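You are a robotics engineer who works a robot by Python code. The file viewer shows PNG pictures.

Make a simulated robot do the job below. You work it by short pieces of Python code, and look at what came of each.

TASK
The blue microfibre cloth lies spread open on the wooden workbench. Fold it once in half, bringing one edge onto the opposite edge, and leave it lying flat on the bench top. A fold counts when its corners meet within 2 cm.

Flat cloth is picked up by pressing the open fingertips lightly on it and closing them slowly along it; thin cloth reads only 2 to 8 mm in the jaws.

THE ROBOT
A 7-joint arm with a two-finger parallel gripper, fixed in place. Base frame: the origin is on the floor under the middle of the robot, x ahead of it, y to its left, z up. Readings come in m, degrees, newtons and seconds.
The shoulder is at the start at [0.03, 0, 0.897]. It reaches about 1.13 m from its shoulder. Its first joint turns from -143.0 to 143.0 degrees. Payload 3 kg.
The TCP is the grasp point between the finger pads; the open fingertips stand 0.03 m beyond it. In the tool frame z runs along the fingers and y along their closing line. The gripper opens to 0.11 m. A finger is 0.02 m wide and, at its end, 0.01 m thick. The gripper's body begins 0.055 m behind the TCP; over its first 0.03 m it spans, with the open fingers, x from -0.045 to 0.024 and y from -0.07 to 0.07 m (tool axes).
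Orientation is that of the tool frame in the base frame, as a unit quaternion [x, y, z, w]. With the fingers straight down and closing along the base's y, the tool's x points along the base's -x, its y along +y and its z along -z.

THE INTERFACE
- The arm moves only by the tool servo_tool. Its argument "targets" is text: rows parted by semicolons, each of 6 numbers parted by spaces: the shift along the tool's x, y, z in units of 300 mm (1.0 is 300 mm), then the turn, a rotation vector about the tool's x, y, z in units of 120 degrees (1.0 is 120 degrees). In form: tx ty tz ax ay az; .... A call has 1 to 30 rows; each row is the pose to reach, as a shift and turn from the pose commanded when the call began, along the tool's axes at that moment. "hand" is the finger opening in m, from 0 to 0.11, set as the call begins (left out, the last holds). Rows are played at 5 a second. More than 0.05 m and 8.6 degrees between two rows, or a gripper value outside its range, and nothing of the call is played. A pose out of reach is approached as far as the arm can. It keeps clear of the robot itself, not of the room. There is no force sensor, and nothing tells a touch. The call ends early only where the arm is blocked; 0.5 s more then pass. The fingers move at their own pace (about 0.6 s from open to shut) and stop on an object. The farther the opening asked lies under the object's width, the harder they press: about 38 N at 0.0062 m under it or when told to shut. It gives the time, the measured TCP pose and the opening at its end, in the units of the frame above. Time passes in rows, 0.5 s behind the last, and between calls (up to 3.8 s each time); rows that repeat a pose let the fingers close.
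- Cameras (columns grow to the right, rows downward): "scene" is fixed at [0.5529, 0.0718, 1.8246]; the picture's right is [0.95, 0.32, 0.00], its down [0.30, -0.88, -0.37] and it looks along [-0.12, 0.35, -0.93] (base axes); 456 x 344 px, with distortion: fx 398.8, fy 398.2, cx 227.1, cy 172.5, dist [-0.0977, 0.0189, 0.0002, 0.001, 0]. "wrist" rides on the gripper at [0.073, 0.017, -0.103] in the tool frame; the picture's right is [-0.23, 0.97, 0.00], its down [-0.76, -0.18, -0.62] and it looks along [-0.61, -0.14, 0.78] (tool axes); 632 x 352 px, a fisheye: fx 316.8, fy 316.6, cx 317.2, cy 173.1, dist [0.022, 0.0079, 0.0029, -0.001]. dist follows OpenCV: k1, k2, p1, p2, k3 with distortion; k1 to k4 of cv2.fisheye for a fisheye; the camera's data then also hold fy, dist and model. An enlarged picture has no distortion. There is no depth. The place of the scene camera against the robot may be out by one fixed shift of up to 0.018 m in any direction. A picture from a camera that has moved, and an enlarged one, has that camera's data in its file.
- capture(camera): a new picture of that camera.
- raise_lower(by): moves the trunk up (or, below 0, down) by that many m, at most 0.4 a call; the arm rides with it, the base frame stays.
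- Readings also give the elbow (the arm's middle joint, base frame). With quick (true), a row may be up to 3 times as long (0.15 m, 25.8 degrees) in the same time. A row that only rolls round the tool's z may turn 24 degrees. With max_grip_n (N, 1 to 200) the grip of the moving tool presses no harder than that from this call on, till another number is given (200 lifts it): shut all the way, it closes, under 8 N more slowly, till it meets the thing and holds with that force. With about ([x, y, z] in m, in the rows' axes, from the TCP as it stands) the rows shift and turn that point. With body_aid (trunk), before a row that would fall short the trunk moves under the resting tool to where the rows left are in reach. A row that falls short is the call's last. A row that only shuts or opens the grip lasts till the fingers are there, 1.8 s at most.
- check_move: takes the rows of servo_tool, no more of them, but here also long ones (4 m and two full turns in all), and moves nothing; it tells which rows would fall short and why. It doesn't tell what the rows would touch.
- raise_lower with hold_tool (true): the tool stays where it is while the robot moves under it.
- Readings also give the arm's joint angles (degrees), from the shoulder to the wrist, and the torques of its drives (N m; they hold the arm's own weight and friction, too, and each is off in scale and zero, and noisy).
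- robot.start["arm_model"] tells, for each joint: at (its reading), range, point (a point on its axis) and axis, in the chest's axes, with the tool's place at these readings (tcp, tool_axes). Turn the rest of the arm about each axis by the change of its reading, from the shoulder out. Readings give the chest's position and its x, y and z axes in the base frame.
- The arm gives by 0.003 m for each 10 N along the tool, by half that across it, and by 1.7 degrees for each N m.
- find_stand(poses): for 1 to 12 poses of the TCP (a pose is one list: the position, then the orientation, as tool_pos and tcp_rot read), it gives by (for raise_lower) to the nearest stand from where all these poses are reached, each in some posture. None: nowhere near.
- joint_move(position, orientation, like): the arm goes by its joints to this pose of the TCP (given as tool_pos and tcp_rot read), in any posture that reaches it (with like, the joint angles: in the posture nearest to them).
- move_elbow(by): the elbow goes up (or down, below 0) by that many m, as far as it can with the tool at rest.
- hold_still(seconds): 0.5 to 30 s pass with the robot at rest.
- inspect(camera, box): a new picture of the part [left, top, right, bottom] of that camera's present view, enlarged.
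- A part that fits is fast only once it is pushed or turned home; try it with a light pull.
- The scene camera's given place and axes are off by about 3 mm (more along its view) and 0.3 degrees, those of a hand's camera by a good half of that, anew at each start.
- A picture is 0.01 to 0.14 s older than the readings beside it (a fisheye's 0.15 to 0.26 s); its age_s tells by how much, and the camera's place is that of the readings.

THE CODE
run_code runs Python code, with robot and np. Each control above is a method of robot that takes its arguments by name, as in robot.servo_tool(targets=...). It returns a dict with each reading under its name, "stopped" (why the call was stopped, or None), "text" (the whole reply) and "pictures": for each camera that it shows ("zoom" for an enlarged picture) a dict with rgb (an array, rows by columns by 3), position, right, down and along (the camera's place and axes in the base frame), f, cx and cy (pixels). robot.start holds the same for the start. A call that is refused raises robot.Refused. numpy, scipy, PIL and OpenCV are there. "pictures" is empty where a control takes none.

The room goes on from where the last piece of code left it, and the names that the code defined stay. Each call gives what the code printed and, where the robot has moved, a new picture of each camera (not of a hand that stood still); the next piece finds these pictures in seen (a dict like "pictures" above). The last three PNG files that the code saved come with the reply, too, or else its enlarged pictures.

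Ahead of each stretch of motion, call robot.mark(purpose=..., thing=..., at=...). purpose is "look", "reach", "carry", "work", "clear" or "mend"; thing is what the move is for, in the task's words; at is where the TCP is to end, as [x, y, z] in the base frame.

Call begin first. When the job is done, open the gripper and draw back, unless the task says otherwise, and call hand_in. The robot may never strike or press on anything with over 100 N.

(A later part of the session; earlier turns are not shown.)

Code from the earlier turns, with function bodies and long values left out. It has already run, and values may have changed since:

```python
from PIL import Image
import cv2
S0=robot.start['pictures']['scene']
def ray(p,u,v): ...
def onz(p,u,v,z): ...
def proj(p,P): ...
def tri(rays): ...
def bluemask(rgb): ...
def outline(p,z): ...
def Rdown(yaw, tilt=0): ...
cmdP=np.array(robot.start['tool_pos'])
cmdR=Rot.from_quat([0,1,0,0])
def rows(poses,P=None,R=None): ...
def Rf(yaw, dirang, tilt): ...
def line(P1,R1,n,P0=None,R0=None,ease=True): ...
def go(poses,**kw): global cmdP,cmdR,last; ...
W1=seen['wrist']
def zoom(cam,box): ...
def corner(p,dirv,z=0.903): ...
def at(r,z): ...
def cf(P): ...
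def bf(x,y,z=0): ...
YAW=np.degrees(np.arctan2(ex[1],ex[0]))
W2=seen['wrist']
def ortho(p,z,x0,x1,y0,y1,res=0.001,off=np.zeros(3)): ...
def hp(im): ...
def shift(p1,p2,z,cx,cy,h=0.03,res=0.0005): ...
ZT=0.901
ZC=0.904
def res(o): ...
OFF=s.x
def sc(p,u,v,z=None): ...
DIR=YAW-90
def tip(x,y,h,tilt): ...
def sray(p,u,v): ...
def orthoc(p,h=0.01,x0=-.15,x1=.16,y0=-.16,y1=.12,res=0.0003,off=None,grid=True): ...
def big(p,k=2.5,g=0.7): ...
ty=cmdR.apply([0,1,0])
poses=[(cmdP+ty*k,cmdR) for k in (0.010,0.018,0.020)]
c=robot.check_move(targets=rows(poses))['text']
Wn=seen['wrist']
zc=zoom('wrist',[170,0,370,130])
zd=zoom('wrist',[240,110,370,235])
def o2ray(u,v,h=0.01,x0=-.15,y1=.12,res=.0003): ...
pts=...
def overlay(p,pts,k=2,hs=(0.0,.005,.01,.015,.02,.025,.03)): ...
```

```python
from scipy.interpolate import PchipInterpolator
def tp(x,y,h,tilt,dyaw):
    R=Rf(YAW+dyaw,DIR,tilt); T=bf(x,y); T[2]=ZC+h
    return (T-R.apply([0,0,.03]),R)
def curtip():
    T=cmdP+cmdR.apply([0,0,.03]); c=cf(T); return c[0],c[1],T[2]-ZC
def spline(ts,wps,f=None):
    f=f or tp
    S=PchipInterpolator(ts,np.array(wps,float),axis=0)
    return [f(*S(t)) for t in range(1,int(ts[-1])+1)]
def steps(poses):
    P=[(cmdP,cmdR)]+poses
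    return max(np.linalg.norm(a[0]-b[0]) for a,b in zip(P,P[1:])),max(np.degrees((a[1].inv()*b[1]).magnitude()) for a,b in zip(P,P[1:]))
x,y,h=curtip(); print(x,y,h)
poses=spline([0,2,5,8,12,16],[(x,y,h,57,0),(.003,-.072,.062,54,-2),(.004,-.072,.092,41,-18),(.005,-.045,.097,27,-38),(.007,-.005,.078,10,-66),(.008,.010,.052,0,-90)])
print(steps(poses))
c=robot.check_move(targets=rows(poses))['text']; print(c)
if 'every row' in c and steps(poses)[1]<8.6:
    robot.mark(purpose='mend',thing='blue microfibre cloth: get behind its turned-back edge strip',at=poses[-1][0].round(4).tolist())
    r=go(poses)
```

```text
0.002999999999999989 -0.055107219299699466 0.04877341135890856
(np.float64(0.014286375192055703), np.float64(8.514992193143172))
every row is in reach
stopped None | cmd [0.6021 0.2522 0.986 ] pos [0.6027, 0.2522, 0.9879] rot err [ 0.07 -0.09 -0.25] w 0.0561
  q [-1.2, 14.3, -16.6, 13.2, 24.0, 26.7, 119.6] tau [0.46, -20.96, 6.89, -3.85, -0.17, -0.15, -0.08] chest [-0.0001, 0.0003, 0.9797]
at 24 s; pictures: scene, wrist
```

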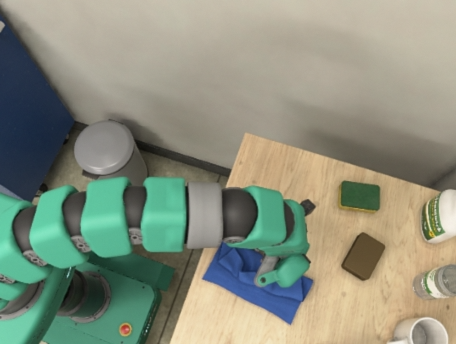

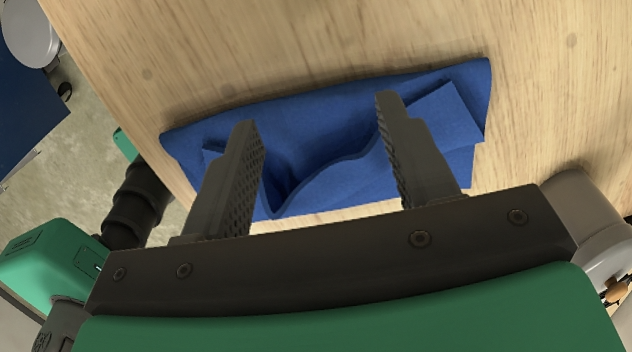

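```python
W7=seen['wrist']
ze=zoom('wrist',[150,70,330,250]); zf=zoom('wrist',[320,40,500,220])
zb7=zoom('scene',[195,225,325,330])
overlay(ze,pts,hs=(0,.005,.01,.015,.02,.025,.03,.035,.04,.045,.05)).save('a.png'); overlay(zf,pts,hs=(0,.005,.01,.015,.02,.025,.03,.035,.04)).save('b.png')
Image.fromarray(orthoc(zb7)).save('c.png')
print(cf(W7['position']))
```

```text
[0.02575307 0.08221218 0.1761    ]
at 24 s; pictures: a.png, b.png, c.png
```

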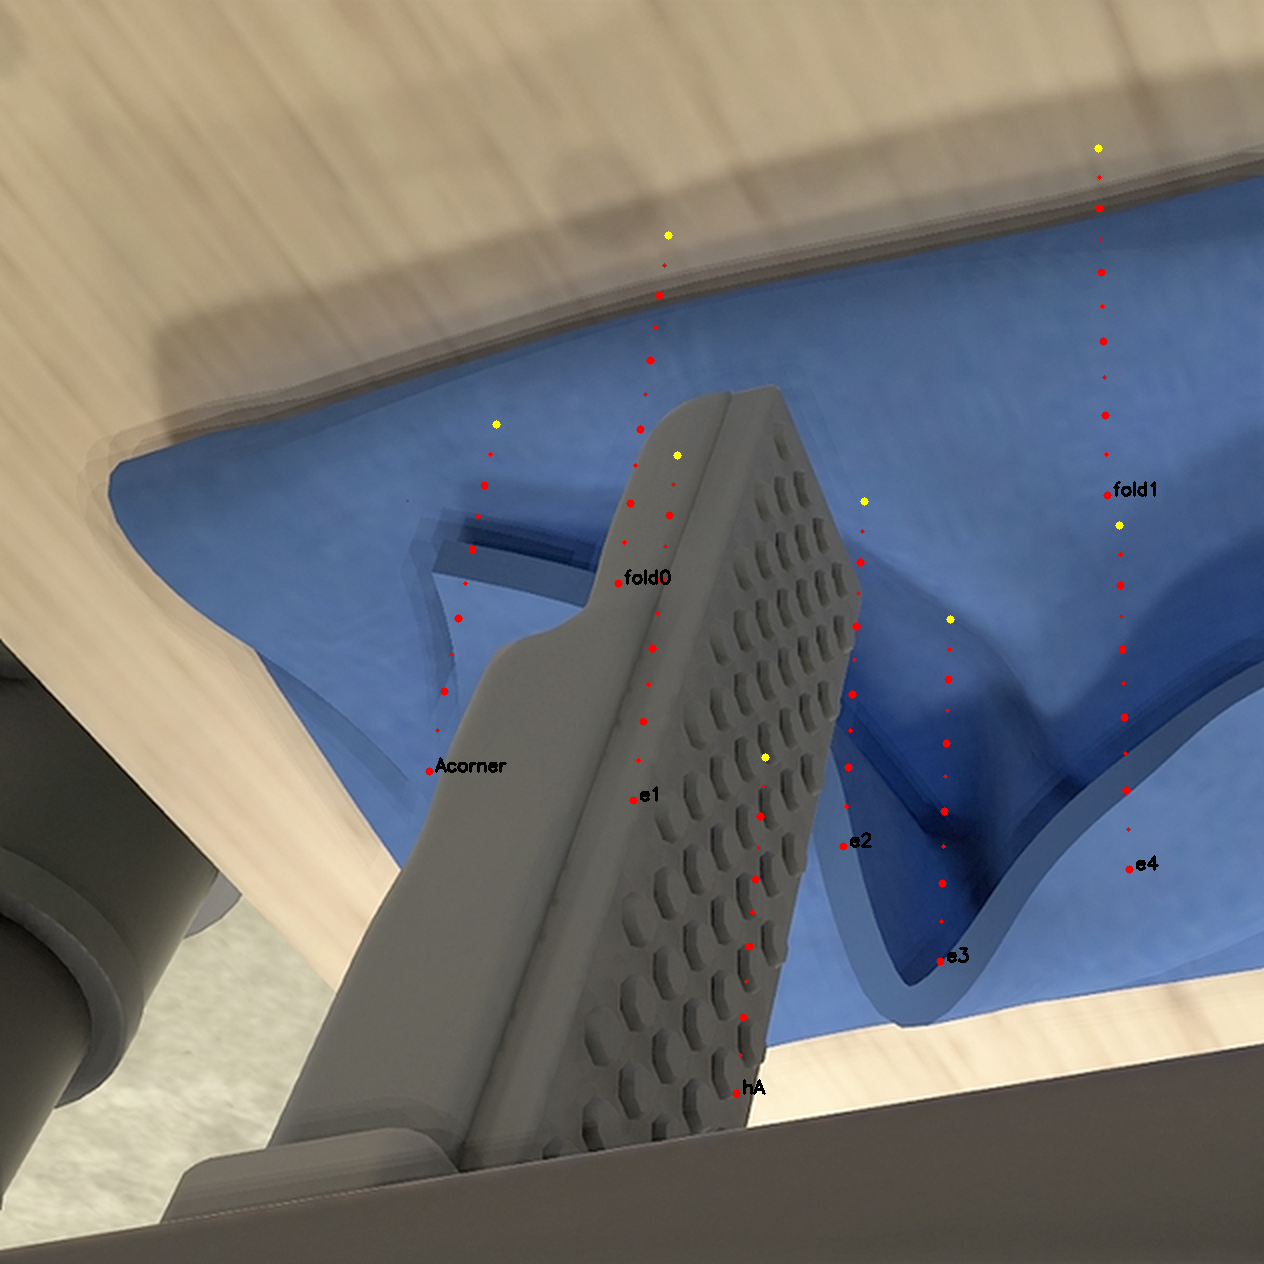

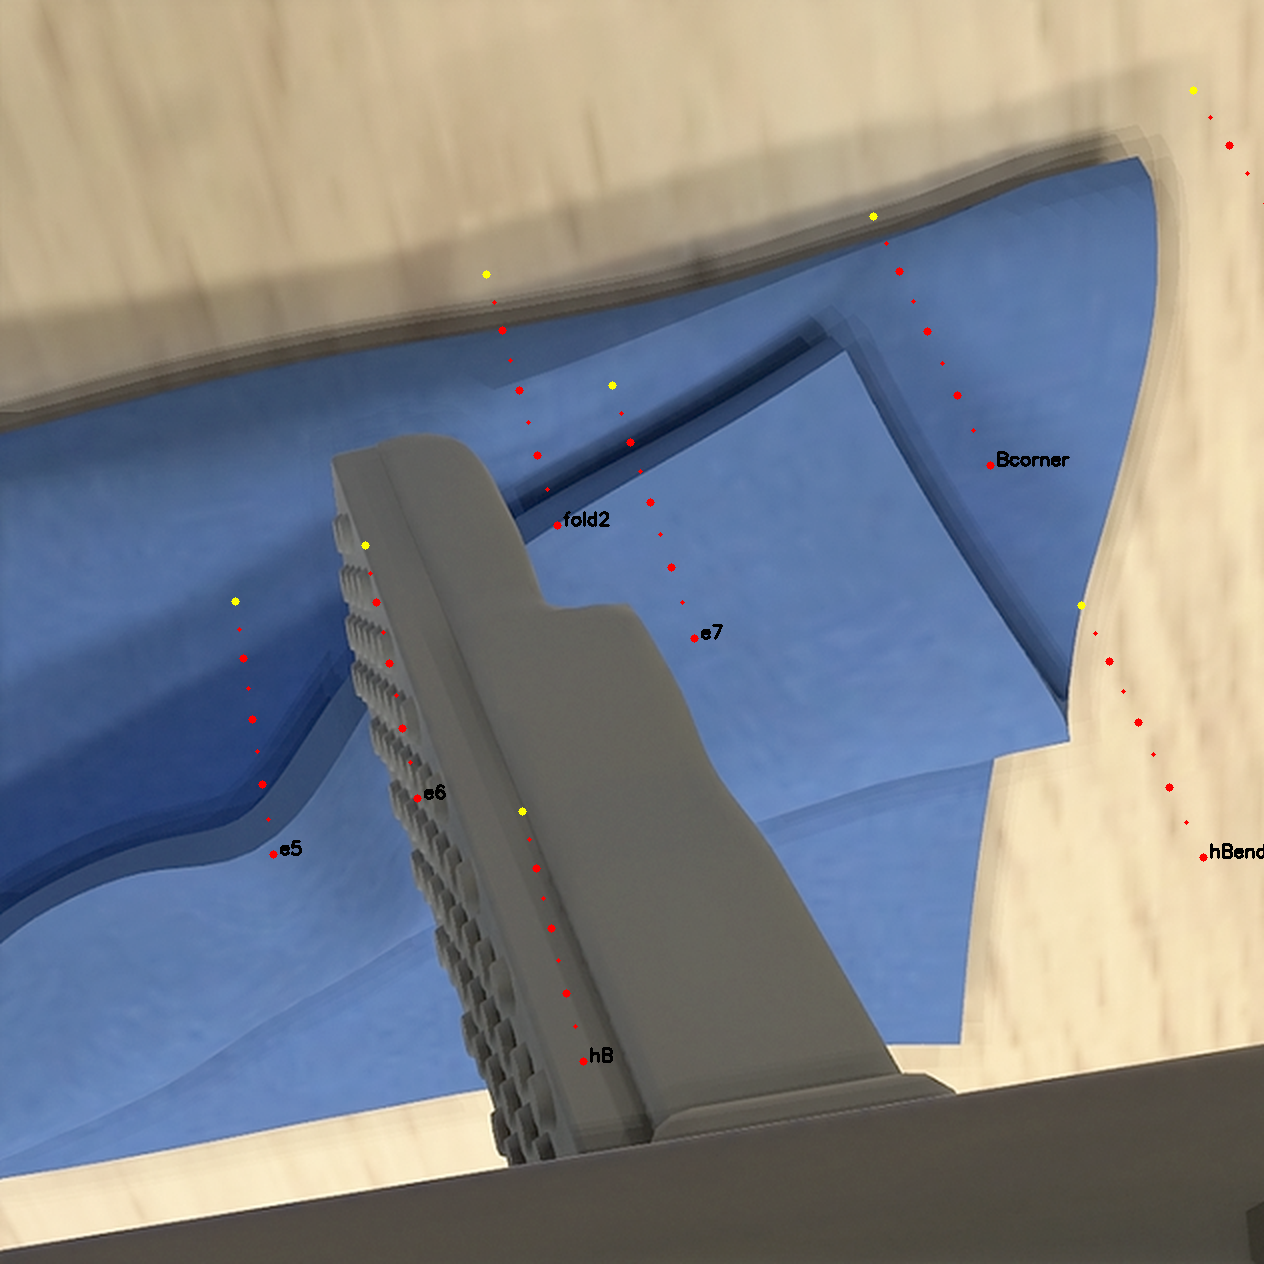

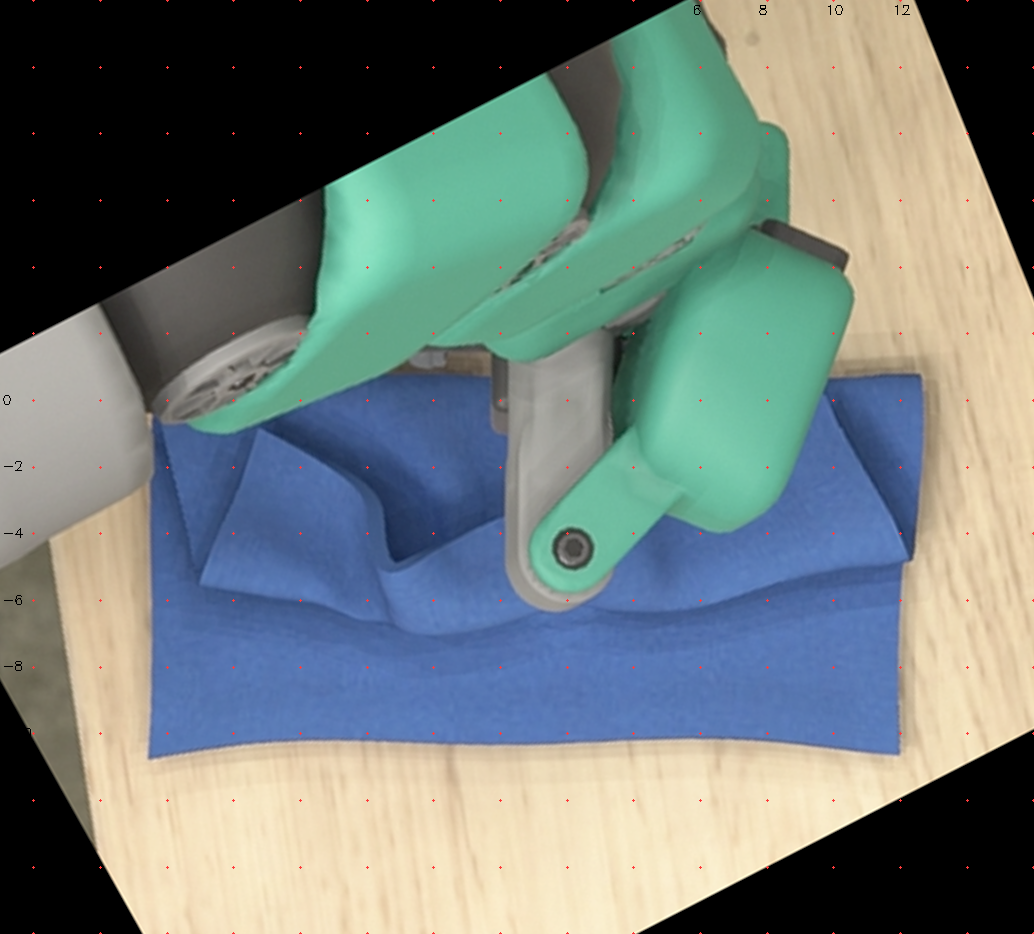

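```python
x,y,h=curtip()
poses=spline([0,2,4,6,8,10,12],[(x,y,h,0,-90),(.001,.003,.028,0,-90),(-.001,-.014,.015,0,-90),(-.001,-.045,.016,0,-90),(-.001,-.075,.021,0,-90),(-.001,-.100,.026,0,-90),(-.001,-.112,.045,0,-90)])
c=robot.check_move(targets=rows(poses))['text']; print(c,steps(poses))
if 'every row' in c:
    robot.mark(purpose='mend',thing='blue microfibre cloth: sweep the turned-back strip onto the right edge',at=poses[-1][0].round(4).tolist())
    r=go(poses,hand=0.074)
    zb8=zoom('scene',[195,225,325,330]); Image.fromarray(orthoc(zb8)).save('a.png')
```

```text
every row is in reach (np.float64(0.01658181975409528), np.float64(0.0))
stopped None | cmd [0.5751 0.1329 0.979 ] pos [0.5742, 0.1303, 0.9805] rot err [ 0.07 -0.09 -0.25] w 0.0738
  q [0.4, 10.8, -12.8, 19.7, 23.1, 22.6, 103.6] tau [0.49, -18.68, 4.51, -3.4, -0.13, 0.11, 0.01] chest [-0.0001, 0.0002, 0.9796]
at 26 s; pictures: scene, wrist, a.png
```

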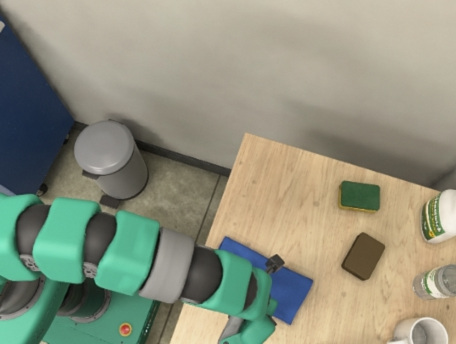

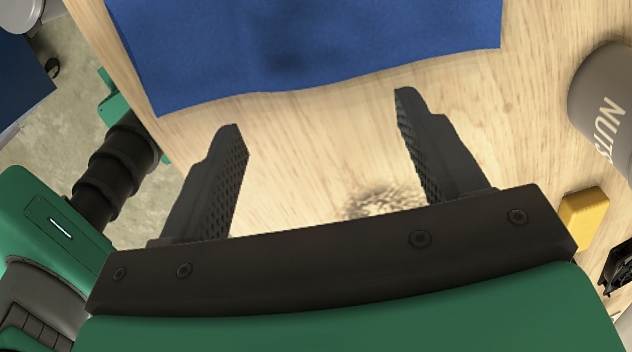

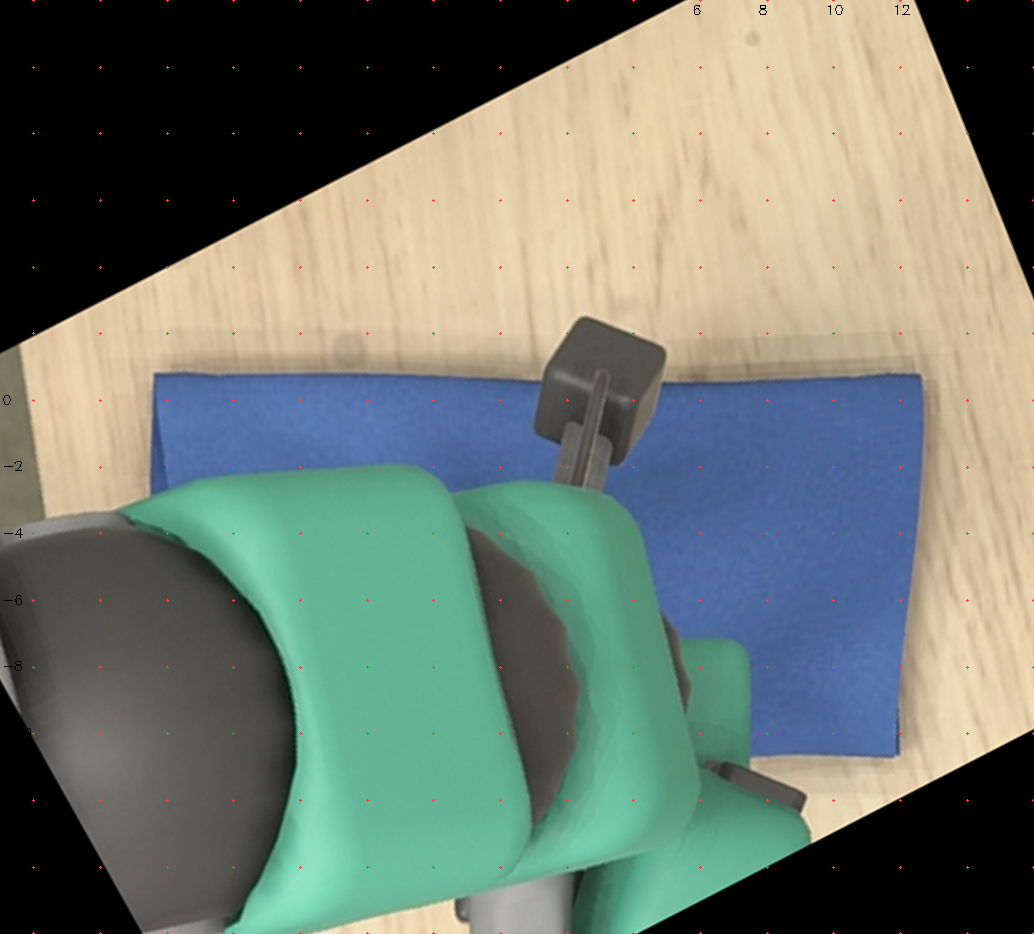

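```python
zg=zoom('wrist',[90,0,250,140]); zh=zoom('wrist',[420,0,530,90])
big(zg,1.5).save('a.png'); big(zh,1.5).save('b.png')
Image.fromarray(orthoc(seen['wrist'],h=.007,off=np.zeros(3),y1=0.02)).save('c.png')
```

```text
at 26 s; pictures: a.png, b.png, c.png
```

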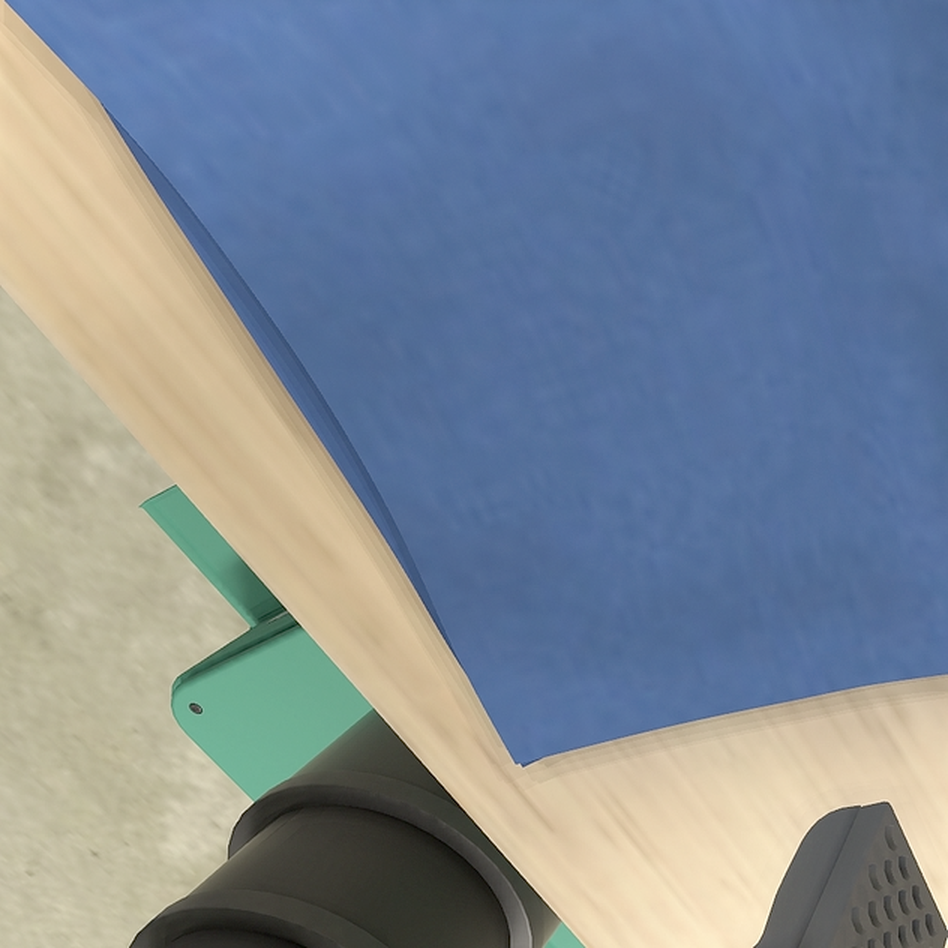

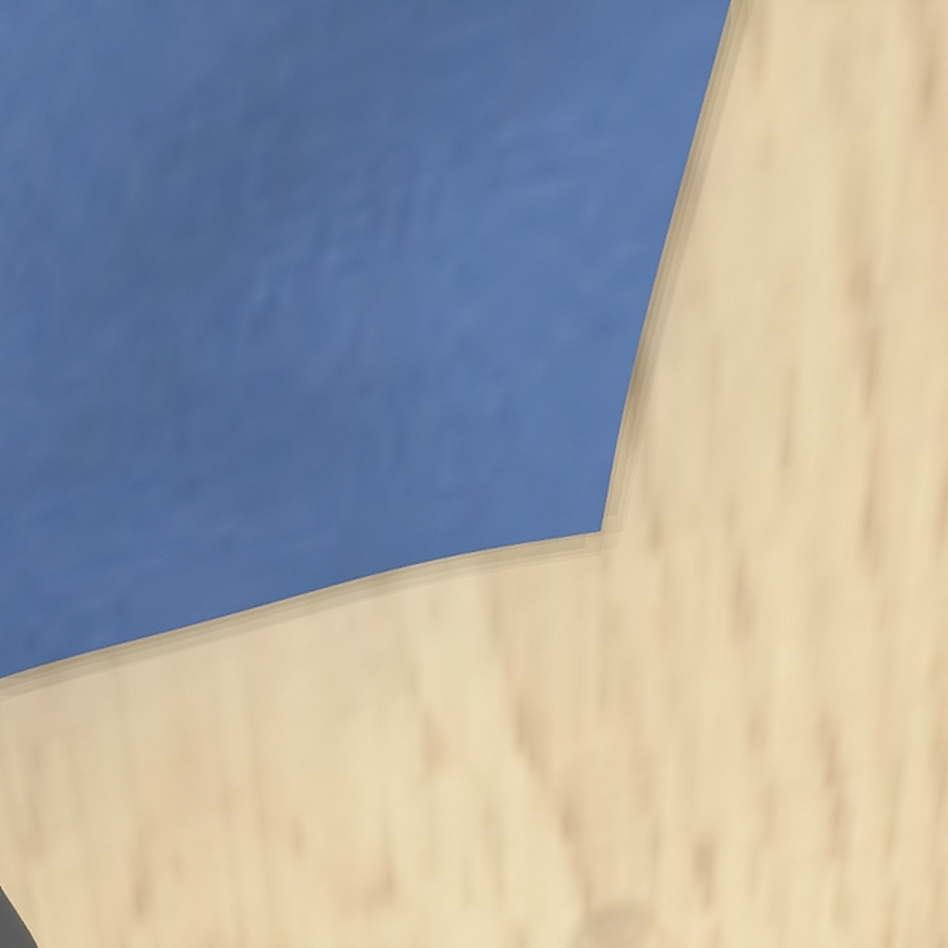

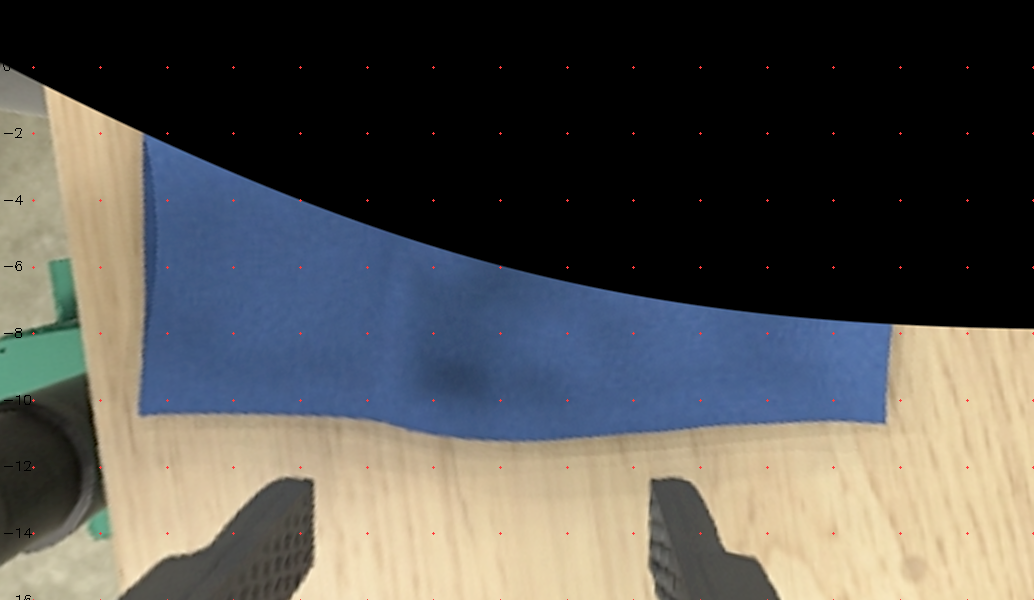

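```python
poses=line([0.50,0.0,1.11],cmdR,7)
c=robot.check_move(targets=rows(poses))['text']; print(c,steps(poses))
if 'every row' in c:
    robot.mark(purpose='clear',thing='blue microfibre cloth',at=[0.50,0.0,1.11])
    r=go(poses,hand=0.11)
    zb9=zoom('scene',[195,225,325,330]); Image.fromarray(orthoc(zb9,h=.006)).save('a.png'); big(zb9,2.5).save('b.png')
    Image.fromarray(np.hstack([S0['rgb'],seen['scene']['rgb'] if 'scene' not in r['pictures'] else r['pictures']['scene']['rgb']])).save('c.png')
```

```text
every row is in reach (np.float64(0.036747658777732777), np.float64(0.0))
stopped None | cmd [0.5  0.   1.11] pos [0.5015, -0.0009, 1.1125] rot err [ 0.07 -0.09 -0.25] w 0.1102
  q [9.2, 4.7, -7.7, 21.3, 15.3, 26.8, 90.8] tau [0.23, -15.27, 3.97, -4.53, -0.07, -0.27, 0.01] chest [-0.0002, 0.0003, 0.9796]
at 28 s; pictures: scene, wrist, a.png, b.png, c.png
```

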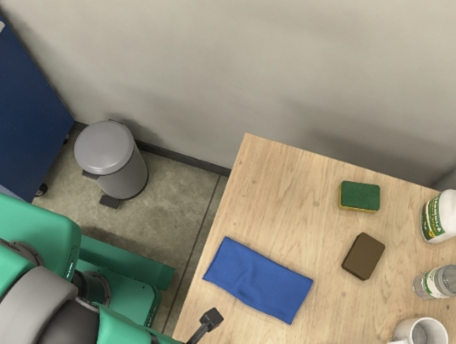

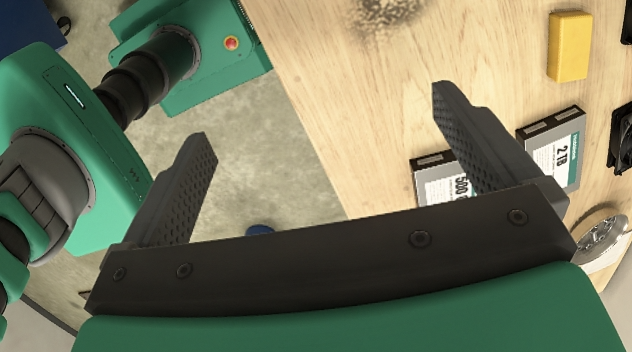

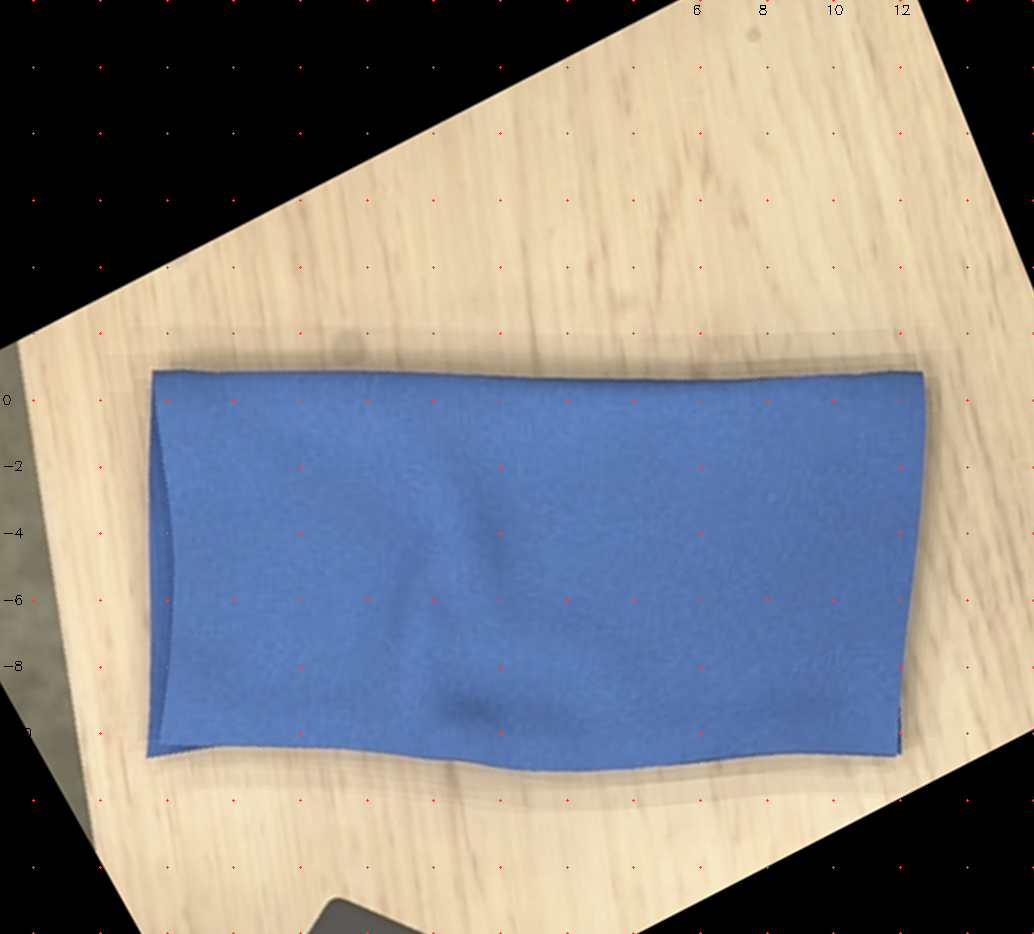

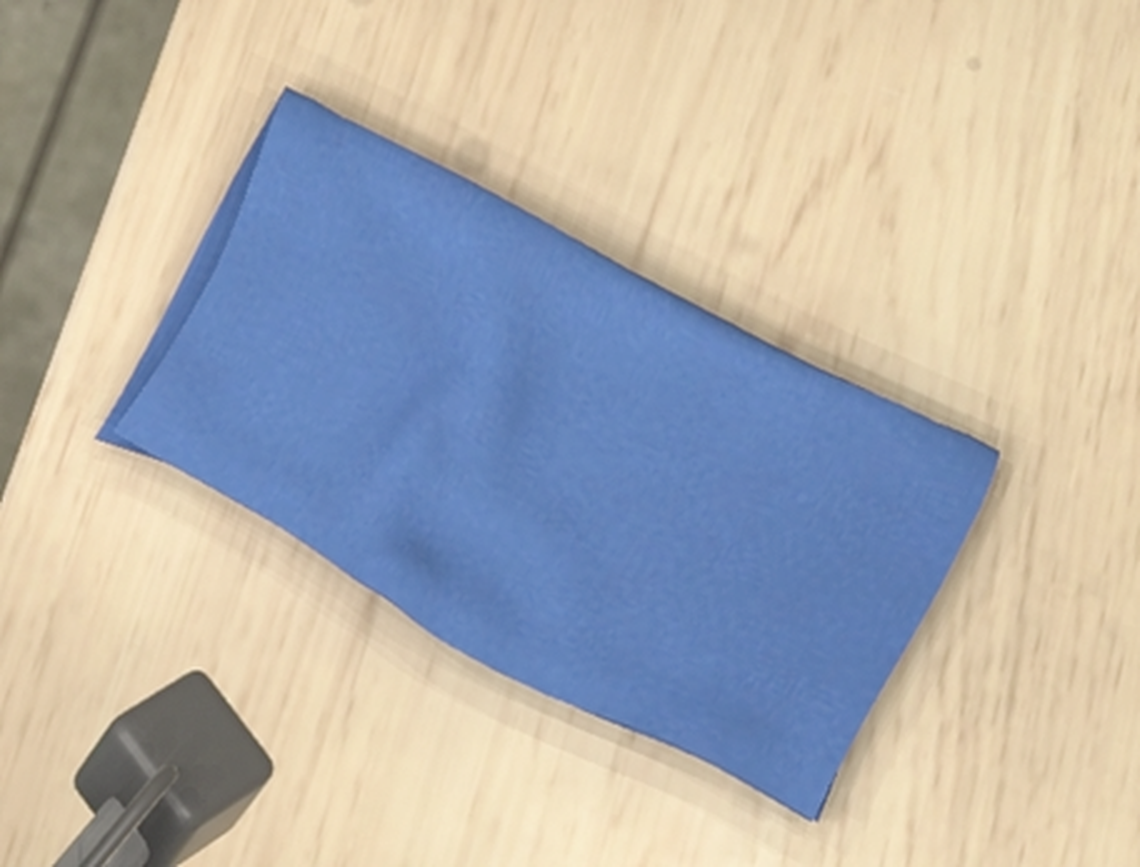

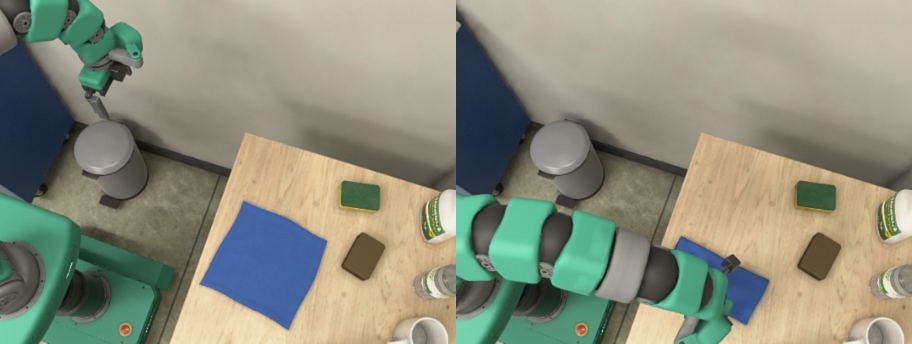

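Request:
hand_in()

```text
Handed in.
```

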